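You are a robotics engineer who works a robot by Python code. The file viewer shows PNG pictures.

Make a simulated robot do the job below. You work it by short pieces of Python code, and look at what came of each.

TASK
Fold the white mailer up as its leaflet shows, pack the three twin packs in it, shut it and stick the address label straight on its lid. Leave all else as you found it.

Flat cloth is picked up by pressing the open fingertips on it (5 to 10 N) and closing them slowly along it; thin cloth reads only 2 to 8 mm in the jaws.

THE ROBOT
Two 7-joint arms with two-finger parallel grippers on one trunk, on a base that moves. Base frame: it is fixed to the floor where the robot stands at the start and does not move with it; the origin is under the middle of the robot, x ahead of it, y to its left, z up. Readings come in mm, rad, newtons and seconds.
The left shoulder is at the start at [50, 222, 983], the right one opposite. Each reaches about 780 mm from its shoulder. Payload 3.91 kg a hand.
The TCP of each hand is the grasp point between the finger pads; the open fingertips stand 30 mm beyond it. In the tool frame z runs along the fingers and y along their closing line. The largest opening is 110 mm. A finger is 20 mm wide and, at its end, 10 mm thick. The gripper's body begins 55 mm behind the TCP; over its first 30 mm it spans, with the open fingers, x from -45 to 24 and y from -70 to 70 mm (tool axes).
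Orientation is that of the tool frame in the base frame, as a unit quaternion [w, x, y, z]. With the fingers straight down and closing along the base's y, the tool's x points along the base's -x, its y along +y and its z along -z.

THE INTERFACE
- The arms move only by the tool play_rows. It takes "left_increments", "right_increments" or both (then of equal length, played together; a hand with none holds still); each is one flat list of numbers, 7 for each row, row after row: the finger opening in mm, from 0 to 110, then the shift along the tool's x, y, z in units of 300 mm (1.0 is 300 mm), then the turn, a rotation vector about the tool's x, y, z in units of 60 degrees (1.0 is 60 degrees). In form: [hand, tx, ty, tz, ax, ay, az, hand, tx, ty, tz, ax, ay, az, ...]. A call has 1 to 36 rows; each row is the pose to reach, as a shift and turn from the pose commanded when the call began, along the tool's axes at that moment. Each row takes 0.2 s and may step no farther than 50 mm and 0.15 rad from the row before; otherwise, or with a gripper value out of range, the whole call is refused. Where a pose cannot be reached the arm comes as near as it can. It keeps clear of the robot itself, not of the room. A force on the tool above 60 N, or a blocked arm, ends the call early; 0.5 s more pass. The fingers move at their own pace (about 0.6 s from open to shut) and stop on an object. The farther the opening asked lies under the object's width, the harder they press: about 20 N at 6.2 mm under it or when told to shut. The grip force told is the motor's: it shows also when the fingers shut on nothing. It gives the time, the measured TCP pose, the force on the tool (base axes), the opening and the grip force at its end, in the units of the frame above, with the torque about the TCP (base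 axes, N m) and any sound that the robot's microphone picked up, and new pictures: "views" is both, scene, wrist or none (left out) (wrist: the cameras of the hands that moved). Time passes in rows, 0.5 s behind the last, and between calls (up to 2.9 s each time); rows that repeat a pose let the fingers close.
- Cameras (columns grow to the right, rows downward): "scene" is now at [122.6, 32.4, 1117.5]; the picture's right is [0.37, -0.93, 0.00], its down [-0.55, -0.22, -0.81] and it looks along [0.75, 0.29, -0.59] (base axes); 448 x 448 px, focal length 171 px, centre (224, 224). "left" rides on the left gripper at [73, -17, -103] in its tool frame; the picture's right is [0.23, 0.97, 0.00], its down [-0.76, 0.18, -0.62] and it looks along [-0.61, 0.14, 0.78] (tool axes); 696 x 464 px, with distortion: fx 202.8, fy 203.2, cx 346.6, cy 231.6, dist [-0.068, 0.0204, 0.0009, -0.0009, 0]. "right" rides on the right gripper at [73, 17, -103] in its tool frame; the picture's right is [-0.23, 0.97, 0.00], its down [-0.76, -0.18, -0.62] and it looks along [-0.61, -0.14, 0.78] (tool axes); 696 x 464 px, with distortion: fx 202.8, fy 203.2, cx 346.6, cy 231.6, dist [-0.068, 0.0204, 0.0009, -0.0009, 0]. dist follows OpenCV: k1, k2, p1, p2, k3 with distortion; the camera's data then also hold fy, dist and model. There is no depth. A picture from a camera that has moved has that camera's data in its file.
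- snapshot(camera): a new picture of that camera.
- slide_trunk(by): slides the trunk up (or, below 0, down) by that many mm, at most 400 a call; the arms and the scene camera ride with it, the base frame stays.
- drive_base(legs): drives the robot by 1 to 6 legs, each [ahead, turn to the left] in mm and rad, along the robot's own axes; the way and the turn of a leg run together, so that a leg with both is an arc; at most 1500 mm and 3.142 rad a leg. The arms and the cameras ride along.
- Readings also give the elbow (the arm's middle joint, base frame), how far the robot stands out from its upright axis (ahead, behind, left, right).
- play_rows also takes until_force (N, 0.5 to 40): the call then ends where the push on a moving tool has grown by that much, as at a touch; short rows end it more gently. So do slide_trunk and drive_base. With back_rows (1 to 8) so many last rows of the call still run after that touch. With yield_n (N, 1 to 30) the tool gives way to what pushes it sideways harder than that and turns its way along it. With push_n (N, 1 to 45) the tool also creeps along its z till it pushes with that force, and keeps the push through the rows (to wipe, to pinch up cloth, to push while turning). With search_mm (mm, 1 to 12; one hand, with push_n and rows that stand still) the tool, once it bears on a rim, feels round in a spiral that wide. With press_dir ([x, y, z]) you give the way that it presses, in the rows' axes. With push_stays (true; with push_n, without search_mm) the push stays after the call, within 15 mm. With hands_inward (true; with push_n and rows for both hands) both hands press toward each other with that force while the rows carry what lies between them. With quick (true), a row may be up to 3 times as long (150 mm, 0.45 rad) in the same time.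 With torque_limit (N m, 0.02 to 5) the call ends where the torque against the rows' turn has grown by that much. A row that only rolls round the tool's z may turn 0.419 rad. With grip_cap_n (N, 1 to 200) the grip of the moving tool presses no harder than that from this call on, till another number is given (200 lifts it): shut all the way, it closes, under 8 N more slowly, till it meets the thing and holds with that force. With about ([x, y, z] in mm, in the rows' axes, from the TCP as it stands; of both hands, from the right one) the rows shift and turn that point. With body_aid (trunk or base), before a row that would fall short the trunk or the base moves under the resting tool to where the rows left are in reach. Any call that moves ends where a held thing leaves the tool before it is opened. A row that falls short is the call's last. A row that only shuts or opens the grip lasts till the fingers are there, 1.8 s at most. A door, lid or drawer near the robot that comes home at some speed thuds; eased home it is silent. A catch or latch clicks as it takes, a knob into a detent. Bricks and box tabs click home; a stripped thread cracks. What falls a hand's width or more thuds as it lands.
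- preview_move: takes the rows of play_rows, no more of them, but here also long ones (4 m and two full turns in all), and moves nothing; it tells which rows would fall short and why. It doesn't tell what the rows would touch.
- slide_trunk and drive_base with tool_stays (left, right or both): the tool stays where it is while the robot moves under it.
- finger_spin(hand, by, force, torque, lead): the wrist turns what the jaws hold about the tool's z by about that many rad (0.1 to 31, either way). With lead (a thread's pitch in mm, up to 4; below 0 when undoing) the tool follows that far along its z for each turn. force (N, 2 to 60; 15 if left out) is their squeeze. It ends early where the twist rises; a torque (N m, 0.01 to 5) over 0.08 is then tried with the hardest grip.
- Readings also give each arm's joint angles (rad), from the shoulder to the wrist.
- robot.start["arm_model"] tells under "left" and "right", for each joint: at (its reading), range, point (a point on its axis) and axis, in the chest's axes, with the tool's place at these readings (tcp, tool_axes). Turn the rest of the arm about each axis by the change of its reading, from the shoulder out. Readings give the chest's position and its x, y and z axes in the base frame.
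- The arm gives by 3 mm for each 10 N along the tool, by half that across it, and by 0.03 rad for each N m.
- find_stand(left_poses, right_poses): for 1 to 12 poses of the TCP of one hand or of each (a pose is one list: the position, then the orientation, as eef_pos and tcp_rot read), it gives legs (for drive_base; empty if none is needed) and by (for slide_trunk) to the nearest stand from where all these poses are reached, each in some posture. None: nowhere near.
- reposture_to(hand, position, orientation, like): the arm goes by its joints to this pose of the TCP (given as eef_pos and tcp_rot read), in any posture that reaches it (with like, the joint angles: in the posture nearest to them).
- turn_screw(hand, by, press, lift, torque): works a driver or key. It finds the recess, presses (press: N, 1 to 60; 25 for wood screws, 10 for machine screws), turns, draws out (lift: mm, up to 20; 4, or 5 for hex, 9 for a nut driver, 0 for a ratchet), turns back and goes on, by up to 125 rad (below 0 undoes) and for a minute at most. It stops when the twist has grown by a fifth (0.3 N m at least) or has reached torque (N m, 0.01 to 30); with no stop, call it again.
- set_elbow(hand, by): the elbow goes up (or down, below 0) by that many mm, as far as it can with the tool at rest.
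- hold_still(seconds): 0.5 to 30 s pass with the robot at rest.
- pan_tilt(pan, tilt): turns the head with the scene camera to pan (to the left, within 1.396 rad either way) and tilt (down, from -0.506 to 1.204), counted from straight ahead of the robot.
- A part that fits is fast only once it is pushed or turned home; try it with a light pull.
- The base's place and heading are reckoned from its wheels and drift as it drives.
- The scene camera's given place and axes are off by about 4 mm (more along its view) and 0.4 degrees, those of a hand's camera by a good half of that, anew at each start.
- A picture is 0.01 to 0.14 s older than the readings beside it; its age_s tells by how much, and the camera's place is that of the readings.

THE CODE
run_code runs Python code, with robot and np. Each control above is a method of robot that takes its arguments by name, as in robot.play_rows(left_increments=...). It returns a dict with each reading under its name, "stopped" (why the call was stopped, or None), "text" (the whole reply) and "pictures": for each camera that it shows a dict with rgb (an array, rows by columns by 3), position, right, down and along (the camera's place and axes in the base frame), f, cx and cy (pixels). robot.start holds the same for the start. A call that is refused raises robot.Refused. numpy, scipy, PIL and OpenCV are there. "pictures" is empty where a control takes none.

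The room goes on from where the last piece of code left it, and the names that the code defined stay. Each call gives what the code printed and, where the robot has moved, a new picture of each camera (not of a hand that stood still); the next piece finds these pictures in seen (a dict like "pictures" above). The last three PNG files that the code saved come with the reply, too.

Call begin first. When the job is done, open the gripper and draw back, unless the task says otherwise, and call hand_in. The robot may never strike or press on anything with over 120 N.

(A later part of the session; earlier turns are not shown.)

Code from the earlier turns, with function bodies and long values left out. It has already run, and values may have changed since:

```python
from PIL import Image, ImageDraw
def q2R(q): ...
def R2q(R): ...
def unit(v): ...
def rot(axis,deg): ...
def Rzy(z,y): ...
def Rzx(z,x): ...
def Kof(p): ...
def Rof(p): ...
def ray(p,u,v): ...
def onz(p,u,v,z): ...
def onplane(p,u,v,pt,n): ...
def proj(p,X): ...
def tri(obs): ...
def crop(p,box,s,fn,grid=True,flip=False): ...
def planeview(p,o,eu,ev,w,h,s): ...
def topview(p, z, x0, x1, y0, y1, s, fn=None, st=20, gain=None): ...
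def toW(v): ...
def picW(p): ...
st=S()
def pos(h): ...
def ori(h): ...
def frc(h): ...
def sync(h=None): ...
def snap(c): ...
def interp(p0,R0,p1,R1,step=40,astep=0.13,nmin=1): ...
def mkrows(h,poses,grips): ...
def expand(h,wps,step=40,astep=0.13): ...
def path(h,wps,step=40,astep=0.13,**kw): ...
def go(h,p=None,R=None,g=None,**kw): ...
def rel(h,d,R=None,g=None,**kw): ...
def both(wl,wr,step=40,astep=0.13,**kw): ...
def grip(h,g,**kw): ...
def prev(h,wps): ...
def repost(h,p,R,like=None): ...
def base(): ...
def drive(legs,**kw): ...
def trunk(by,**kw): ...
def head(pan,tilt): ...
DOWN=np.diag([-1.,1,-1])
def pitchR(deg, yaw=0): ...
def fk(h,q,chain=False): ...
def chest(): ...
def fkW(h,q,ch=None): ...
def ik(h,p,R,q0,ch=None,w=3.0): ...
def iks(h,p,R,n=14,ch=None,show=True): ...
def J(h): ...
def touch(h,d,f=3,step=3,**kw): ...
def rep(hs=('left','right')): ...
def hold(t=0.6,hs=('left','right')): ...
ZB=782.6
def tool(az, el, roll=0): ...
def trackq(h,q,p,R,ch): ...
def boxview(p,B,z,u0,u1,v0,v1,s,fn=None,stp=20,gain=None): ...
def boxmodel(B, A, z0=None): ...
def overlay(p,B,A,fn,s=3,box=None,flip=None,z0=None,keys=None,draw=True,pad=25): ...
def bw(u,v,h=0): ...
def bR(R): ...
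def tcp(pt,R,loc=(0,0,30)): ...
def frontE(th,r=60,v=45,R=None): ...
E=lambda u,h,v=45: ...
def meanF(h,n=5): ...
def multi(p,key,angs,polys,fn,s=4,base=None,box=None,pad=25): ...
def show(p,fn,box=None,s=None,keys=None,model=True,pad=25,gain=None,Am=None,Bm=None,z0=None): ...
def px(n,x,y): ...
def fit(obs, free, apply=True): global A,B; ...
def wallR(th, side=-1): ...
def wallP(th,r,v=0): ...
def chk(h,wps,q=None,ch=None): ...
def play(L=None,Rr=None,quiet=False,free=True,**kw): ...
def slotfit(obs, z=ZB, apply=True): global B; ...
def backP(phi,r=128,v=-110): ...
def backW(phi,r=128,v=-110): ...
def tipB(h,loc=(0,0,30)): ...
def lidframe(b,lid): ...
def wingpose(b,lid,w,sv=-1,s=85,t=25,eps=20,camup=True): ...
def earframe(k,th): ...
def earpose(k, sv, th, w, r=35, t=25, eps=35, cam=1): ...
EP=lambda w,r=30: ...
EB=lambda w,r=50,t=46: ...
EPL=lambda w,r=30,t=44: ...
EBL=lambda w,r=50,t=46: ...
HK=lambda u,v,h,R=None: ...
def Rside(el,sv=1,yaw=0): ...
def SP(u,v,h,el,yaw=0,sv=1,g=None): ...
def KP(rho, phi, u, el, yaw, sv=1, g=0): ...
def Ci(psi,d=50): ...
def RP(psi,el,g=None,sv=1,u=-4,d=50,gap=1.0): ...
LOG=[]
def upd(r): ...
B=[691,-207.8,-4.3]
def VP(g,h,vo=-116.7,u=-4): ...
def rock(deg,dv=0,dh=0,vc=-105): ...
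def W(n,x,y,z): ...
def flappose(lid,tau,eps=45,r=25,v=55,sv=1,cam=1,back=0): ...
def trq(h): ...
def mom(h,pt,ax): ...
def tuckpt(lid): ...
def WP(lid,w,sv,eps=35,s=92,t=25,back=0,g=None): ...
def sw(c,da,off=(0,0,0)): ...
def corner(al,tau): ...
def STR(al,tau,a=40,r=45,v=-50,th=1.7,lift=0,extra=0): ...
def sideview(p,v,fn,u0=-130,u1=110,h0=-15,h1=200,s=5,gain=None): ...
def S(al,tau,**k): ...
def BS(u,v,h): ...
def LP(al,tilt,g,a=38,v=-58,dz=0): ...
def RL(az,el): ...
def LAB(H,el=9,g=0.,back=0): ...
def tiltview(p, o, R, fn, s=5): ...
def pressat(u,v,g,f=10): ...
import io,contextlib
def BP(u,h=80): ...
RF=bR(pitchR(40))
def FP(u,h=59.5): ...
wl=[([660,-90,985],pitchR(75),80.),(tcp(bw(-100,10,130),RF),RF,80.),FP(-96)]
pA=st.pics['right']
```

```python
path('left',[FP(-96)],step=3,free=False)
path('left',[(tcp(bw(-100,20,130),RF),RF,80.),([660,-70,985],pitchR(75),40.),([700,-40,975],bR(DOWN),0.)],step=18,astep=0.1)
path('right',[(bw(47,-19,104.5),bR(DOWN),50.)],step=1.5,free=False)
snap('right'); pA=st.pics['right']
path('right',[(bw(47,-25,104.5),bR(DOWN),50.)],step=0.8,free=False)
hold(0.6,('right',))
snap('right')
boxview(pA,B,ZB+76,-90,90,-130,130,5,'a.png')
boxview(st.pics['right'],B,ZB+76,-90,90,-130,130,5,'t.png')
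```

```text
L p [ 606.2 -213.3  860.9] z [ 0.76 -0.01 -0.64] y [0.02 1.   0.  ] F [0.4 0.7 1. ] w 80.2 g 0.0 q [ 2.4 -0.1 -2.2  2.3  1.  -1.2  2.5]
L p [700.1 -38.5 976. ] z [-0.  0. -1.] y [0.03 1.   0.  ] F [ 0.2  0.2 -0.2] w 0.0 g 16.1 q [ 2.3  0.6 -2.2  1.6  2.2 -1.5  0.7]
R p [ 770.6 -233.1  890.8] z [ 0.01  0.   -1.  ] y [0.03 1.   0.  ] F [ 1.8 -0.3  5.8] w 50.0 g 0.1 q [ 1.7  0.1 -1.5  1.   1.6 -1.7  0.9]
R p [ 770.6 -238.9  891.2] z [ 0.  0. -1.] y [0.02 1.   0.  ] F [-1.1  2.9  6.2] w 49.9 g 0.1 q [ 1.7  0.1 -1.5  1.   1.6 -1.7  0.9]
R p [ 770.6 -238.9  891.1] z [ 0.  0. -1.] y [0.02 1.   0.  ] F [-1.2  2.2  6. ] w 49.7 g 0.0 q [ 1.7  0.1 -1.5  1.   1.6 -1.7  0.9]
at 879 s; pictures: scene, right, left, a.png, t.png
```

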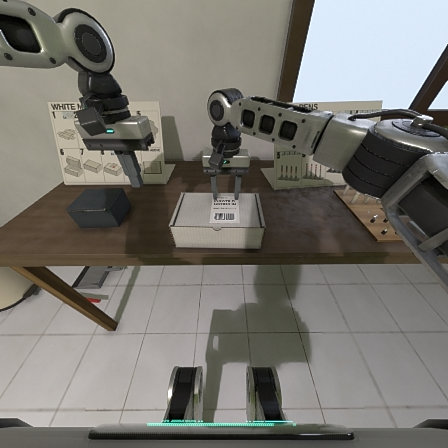

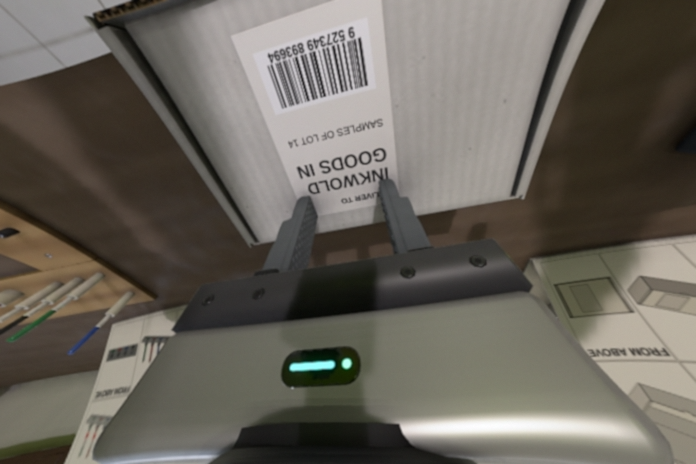

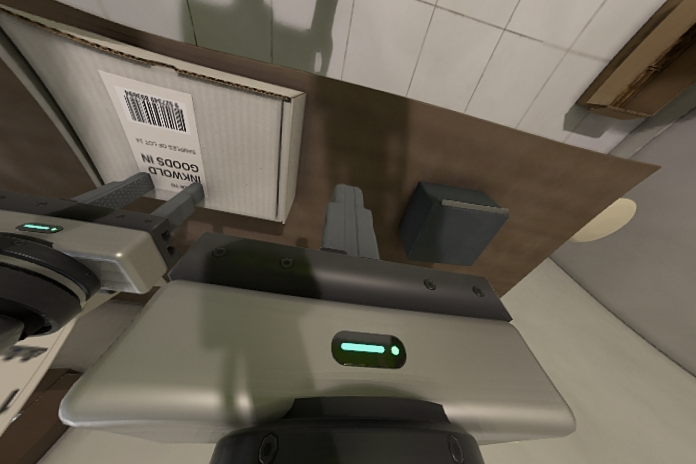

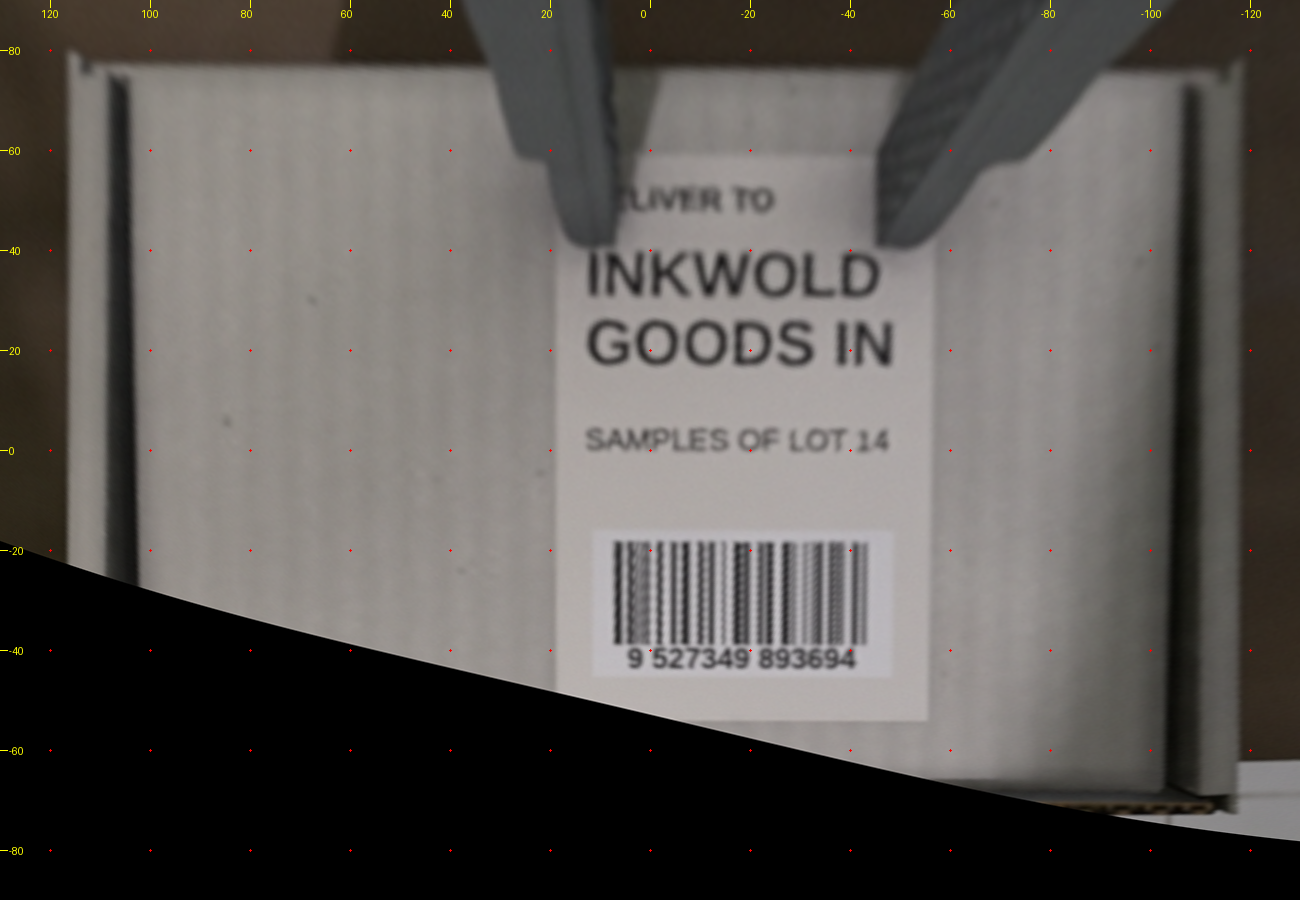

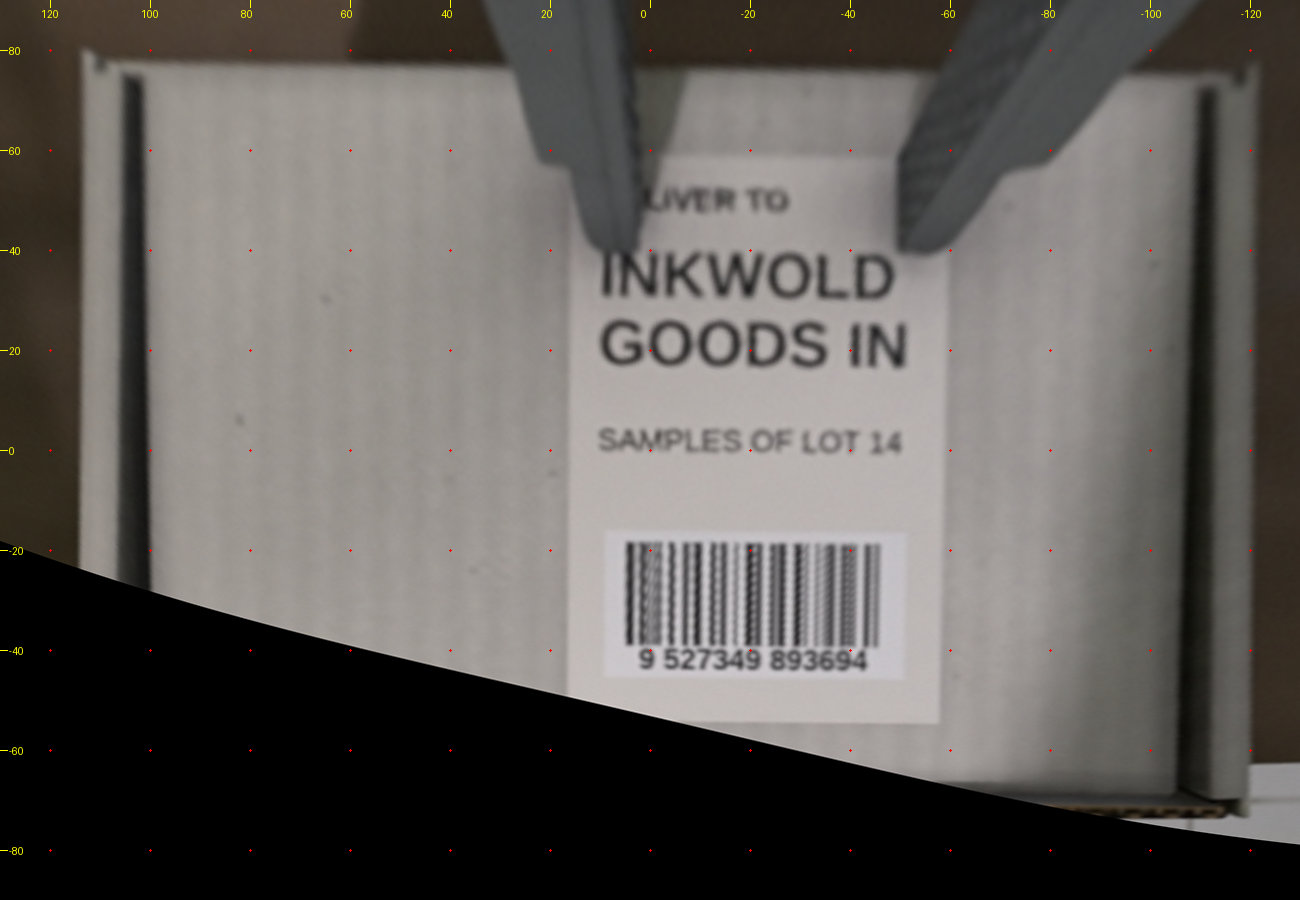

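```python
path('right',[(bw(47,-24,104.5),bR(DOWN),50.),(bw(47,-24,125),bR(DOWN),50.)],step=3,free=False)
B[1]-=2.5
path('right',[(bw(0,-114,125),bR(DOWN),0.)],step=15)
for h in (109,105,102):
    path('right',[(bw(0,-114,h),bR(DOWN),0.)],step=2,free=False)
    if frc('right')[2]>12: break
hold(0.8,('right',)); print(tipB('right'))
path('right',[(bw(0,-114,130),bR(DOWN),0.)],step=5)
path('right',[([700,-420,970],DOWN,60.),([640,-470,990],DOWN,90.)],step=25)
path('left',[(bw(0,114,150),bR(DOWN),0.),(bw(0,114,120),bR(DOWN),0.)],step=15)
for h in (109,105,102):
    path('left',[(bw(0,114,h),bR(DOWN),0.)],step=2,free=False)
    if frc('left')[2]>12: break
hold(0.8,('left',)); print(tipB('left'))
path('left',[(bw(0,114,130),bR(DOWN),0.)],step=5)
path('left',[(bw(5,15,190),bR(DOWN),110.)],step=20)
snap('left');snap('scene')
boxview(st.pics['left'],B,ZB+76,-90,90,-130,130,5,'t.png')
show(st.pics['scene'],'s.png',model=False,box=(140,160,300,270))
```

```text
R p [ 772.1 -238.7  908.3] z [ 0.  0. -1.] y [0.02 1.   0.  ] F [-0.6  0.6  0.4] w 50.0 g 0.1 q [ 1.7  0.1 -1.5  1.   1.7 -1.7  0.9]
R p [ 723.3 -327.4  907.3] z [ 0.  0. -1.] y [0.02 1.   0.  ] F [-0.4  0.2 -0.3] w 0.0 g 15.9 q [ 1.7  0.4 -1.5  1.5  1.7 -1.7  1.1]
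R p [ 721.  -333.1  891.5] z [ 0. -0. -1.] y [ 0.03  1.   -0.  ] F [ 0.4 -0.2  1.1] w 0.0 g 15.2 q [ 1.7  0.5 -1.5  1.5  1.7 -1.7  1.1]
R p [ 720.9 -333.   891.2] z [ 0.01 -0.   -1.  ] y [ 0.03  1.   -0.  ] F [-0.4  0.3  5.8] w 0.0 g 15.8 q [ 1.7  0.5 -1.5  1.5  1.7 -1.7  1.1]
R p [ 721.4 -331.1  890.7] z [ 0.  0. -1.] y [0.03 1.   0.  ] F [-2.6 -0.9 10.8] w 0.0 g 15.6 q [ 1.7  0.5 -1.5  1.5  1.7 -1.7  1.1]
R p [ 721.4 -331.1  890.7] z [-0.  0. -1.] y [0.03 1.   0.  ] F [-2.1 -2.3 11.4] w 0.0 g 15.5 q [ 1.7  0.5 -1.5  1.5  1.7 -1.7  1.1]
[  -1.273 -114.003   78.1  ]
R p [ 722.9 -331.7  913.1] z [-0.  0. -1.] y [0.03 1.   0.  ] F [ 0.1 -0.1  1.2] w 0.0 g 16.2 q [ 1.7  0.4 -1.5  1.5  1.7 -1.7  1. ]
R p [ 639.6 -470.9  993.2] z [ 0.  0. -1.] y [-0.  1.  0.] F [-0.6 -0.6  0.1] w 90.3 g 0.1 q [ 2.   0.9 -1.5  1.8  1.9 -1.9  0.9]
L p [ 730.1 -105.8  902.9] z [-0. -0. -1.] y [ 0.02  1.   -0.  ] F [-0.2  0.5 -0.2] w 0.0 g 15.8 q [ 2.1  0.4 -2.2  1.5  2.1 -1.3  0.8]
L p [ 729.3 -103.3  891.5] z [-0. -0. -1.] y [ 0.02  1.   -0.  ] F [ 0.2 -0.1 -0.2] w 0.0 g 15.9 q [ 2.1  0.4 -2.2  1.5  2.1 -1.3  0.8]
L p [ 727.8 -103.3  891.8] z [-0. -0. -1.] y [ 0.02  1.   -0.  ] F [0.3 0.5 8.3] w 0.0 g 15.4 q [ 2.1  0.4 -2.2  1.5  2.1 -1.3  0.8]
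L p [ 727.8 -103.1  891.6] z [ 0. -0. -1.] y [ 0.02  1.   -0.  ] F [-1.4  0.  11. ] w 0.0 g 15.7 q [ 2.1  0.4 -2.2  1.5  2.1 -1.3  0.8]
L p [ 727.8 -103.1  891.6] z [ 0. -0. -1.] y [ 0.02  1.   -0.  ] F [-1.7 -0.1 10.2] w 0.0 g 15.7 q [ 2.1  0.4 -2.2  1.5  2.1 -1.3  0.8]
[ -0.092 113.864  79.   ]
L p [ 728.9 -102.2  915. ] z [-0.  0. -1.] y [0.03 1.   0.  ] F [ 0.2 -0.5  0.2] w 0.0 g 15.9 q [ 2.2  0.4 -2.2  1.5  2.1 -1.4  0.8]
L p [ 729.7 -203.8  971.4] z [-0.  0. -1.] y [0.02 1.   0.  ] F [ 0.  -0.5  0.1] w 110.2 g 0.1 q [ 2.2  0.1 -2.   1.2  2.2 -1.5  0.9]
at 900 s; pictures: scene, right, left, t.png, s.png
```

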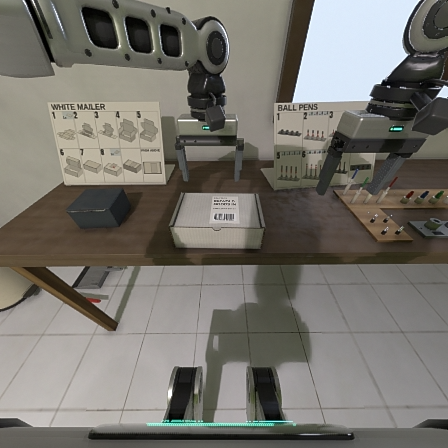

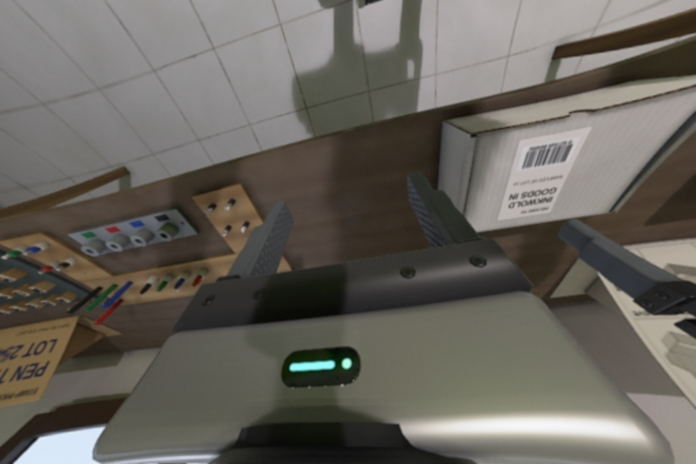

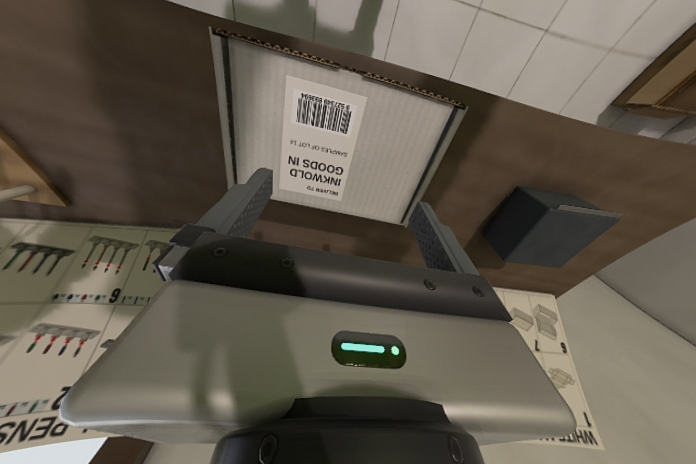

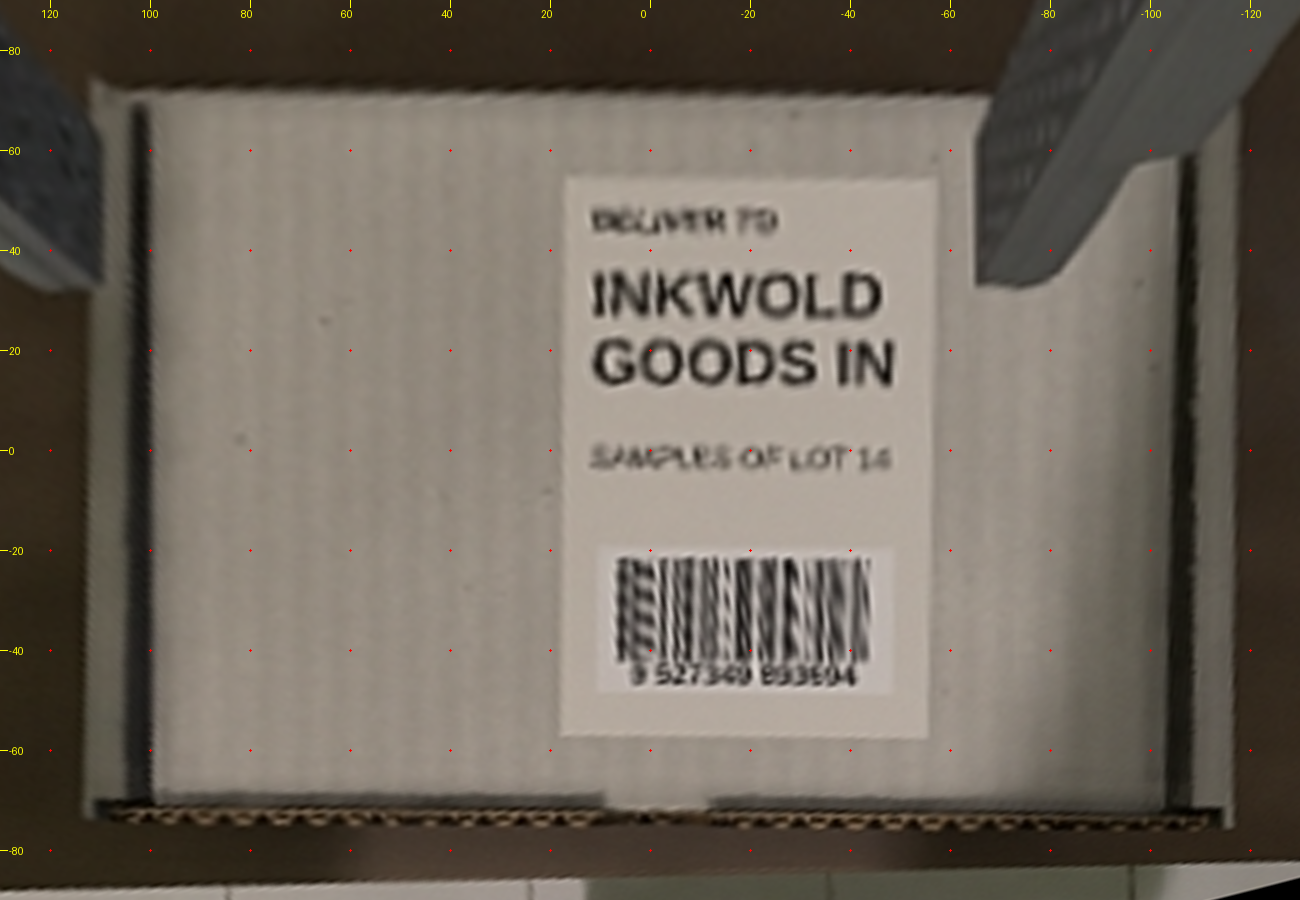

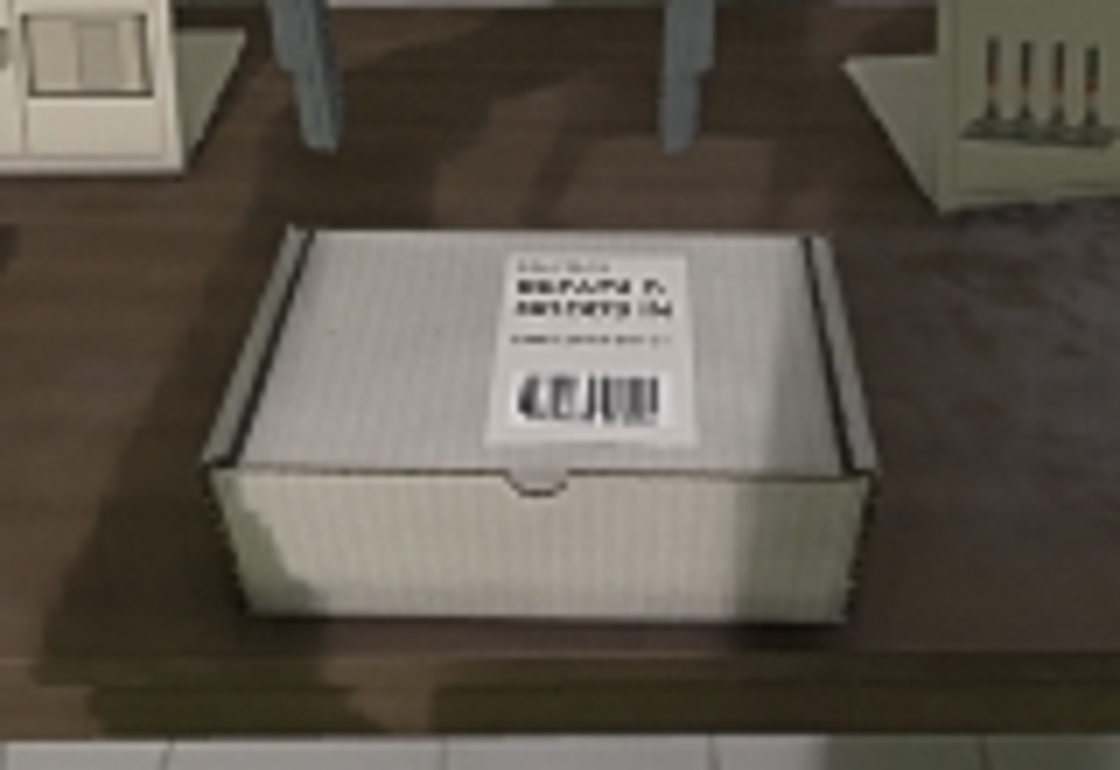

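```python
path('left',[([680,-90,1000],DOWN,90.),([640,30,1000],DOWN,90.)],step=25)
hold(20)
snap('scene');snap('left');snap('right')
Image.fromarray(robot.start['pictures']['scene']['rgb']).resize((896,896),Image.LANCZOS).save('a.png')
Image.fromarray(st.pics['scene']['rgb']).resize((896,896),Image.LANCZOS).save('b.png')
show(st.pics['scene'],'s.png',model=False,box=(140,160,300,270))
print([l for t in LOG for l in t.split('\n') if 'heard' in l.lower()])
```

```text
L p [639.8  30.7 998.9] z [ 0.  0. -1.] y [-0.  1.  0.] F [-0.5 -0.9  0.3] w 90.0 g 0.1 q [ 2.5  0.9 -2.2  1.8  2.1 -1.6  0.8]
L p [ 641.    30.2 1000.1] z [ 0.  0. -1.] y [-0.  1.  0.] F [-0.   0.3 -0.6] w 90.0 g 0.0 q [ 2.5  0.9 -2.2  1.8  2.1 -1.6  0.8]
R p [ 638.5 -470.   992.6] z [ 0.  0. -1.] y [-0.  1.  0.] F [ 0.   0.1 -0.6] w 90.3 g 0.0 q [ 2.   0.9 -1.5  1.8  1.9 -1.9  0.9]
['heard: click, click', 'heard: click, click', 'heard: click, click']
at 923 s; pictures: scene, left, a.png, b.png, s.png
```

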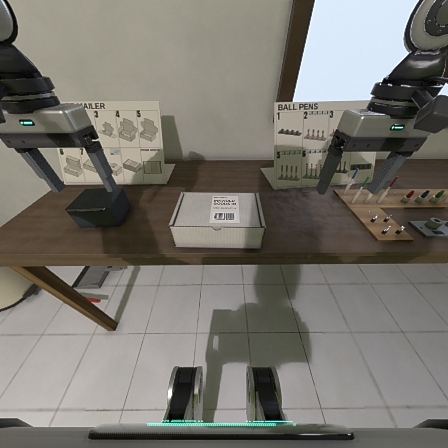

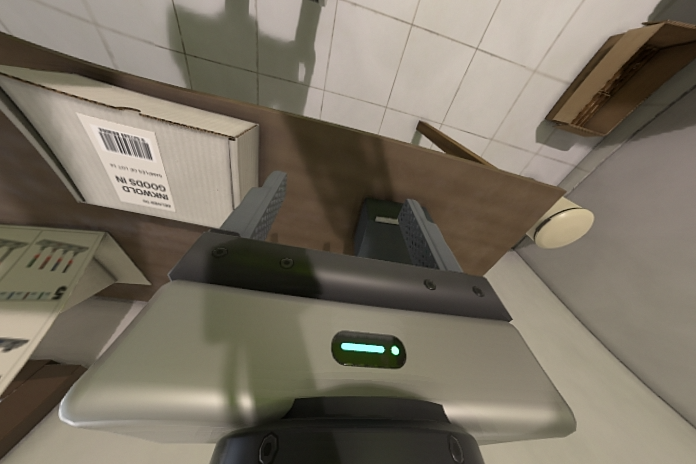

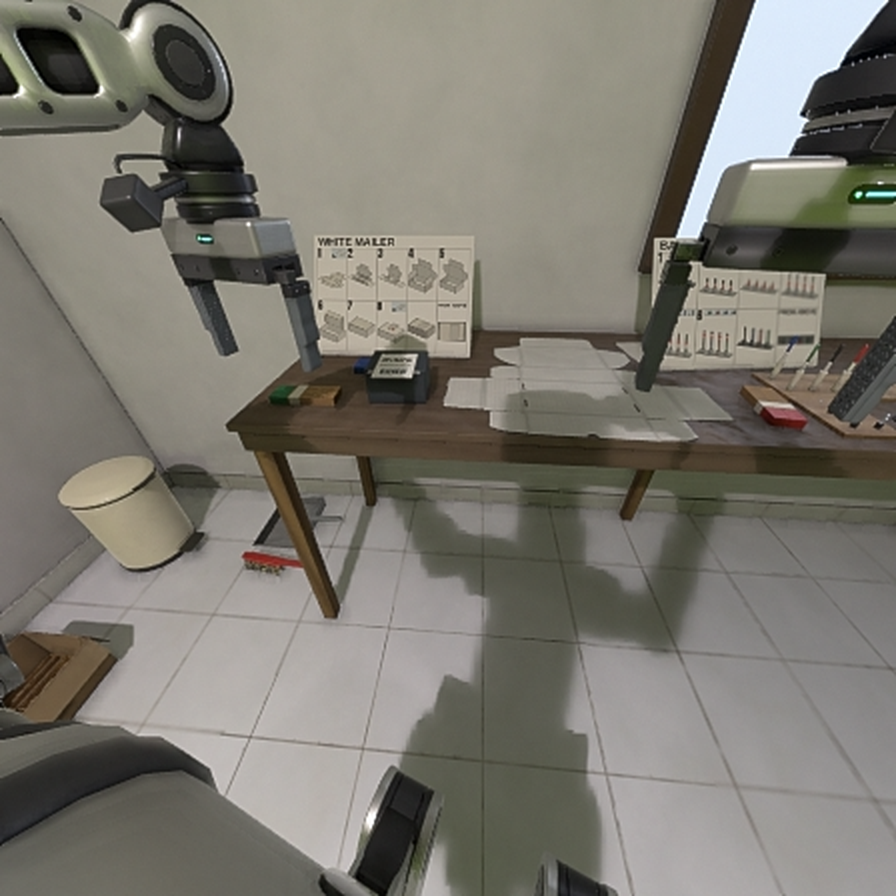

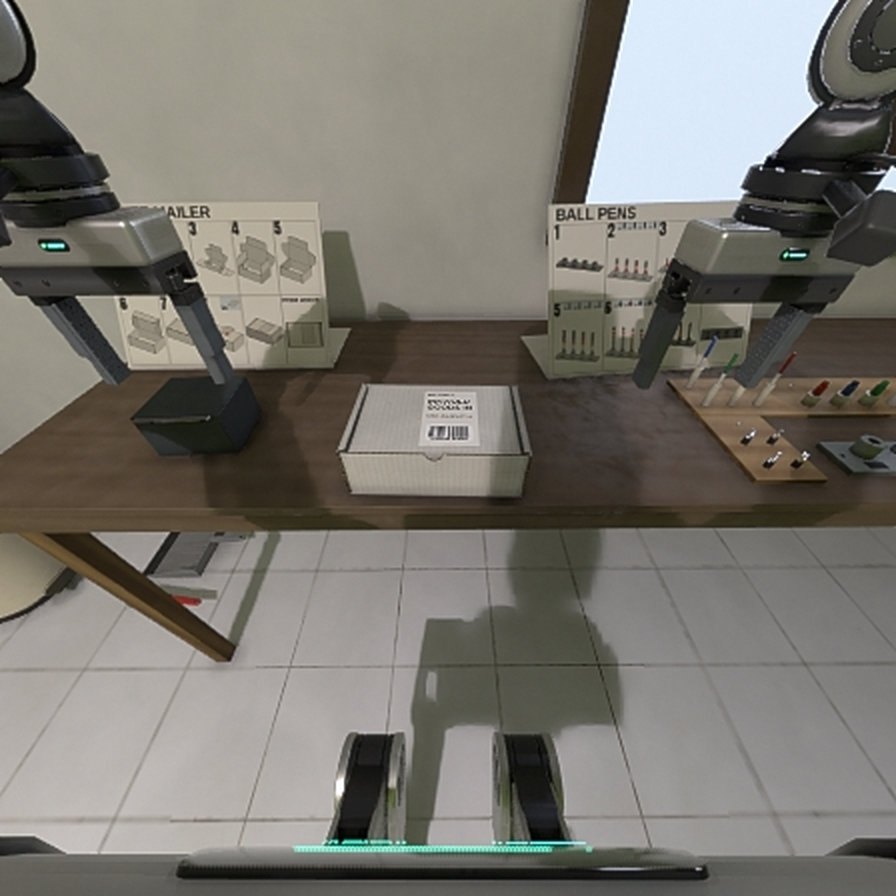

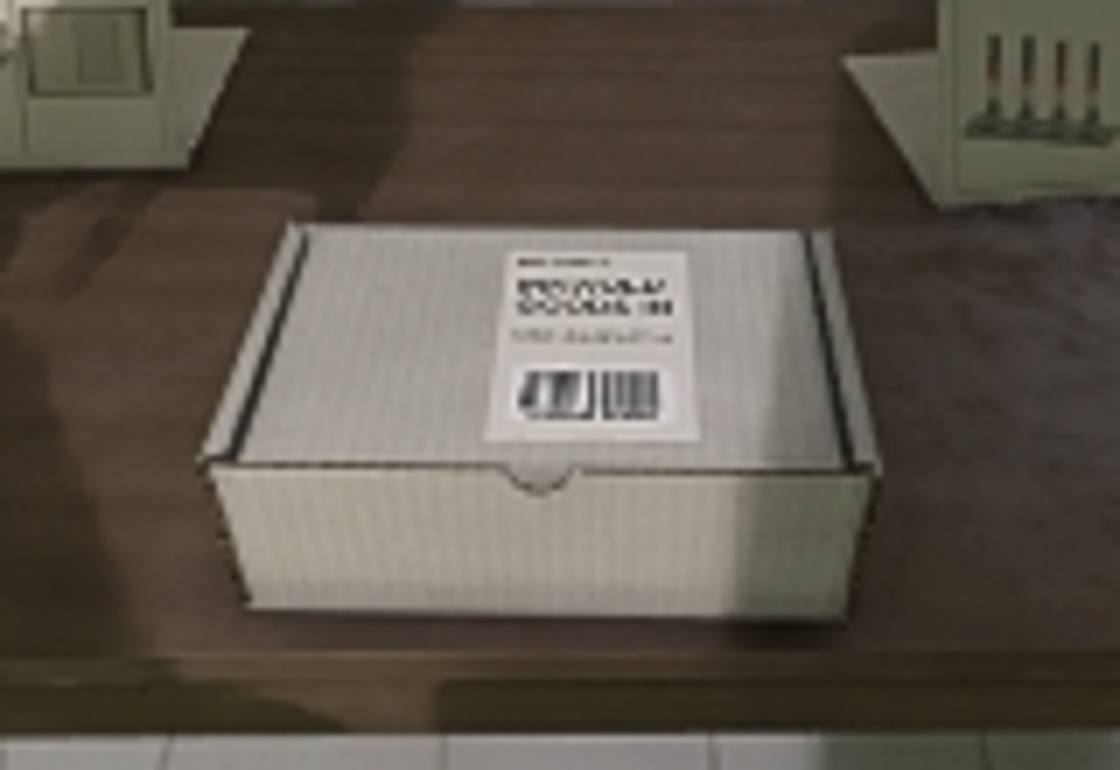

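Request:
hand_in()

```text
Handed in.
```

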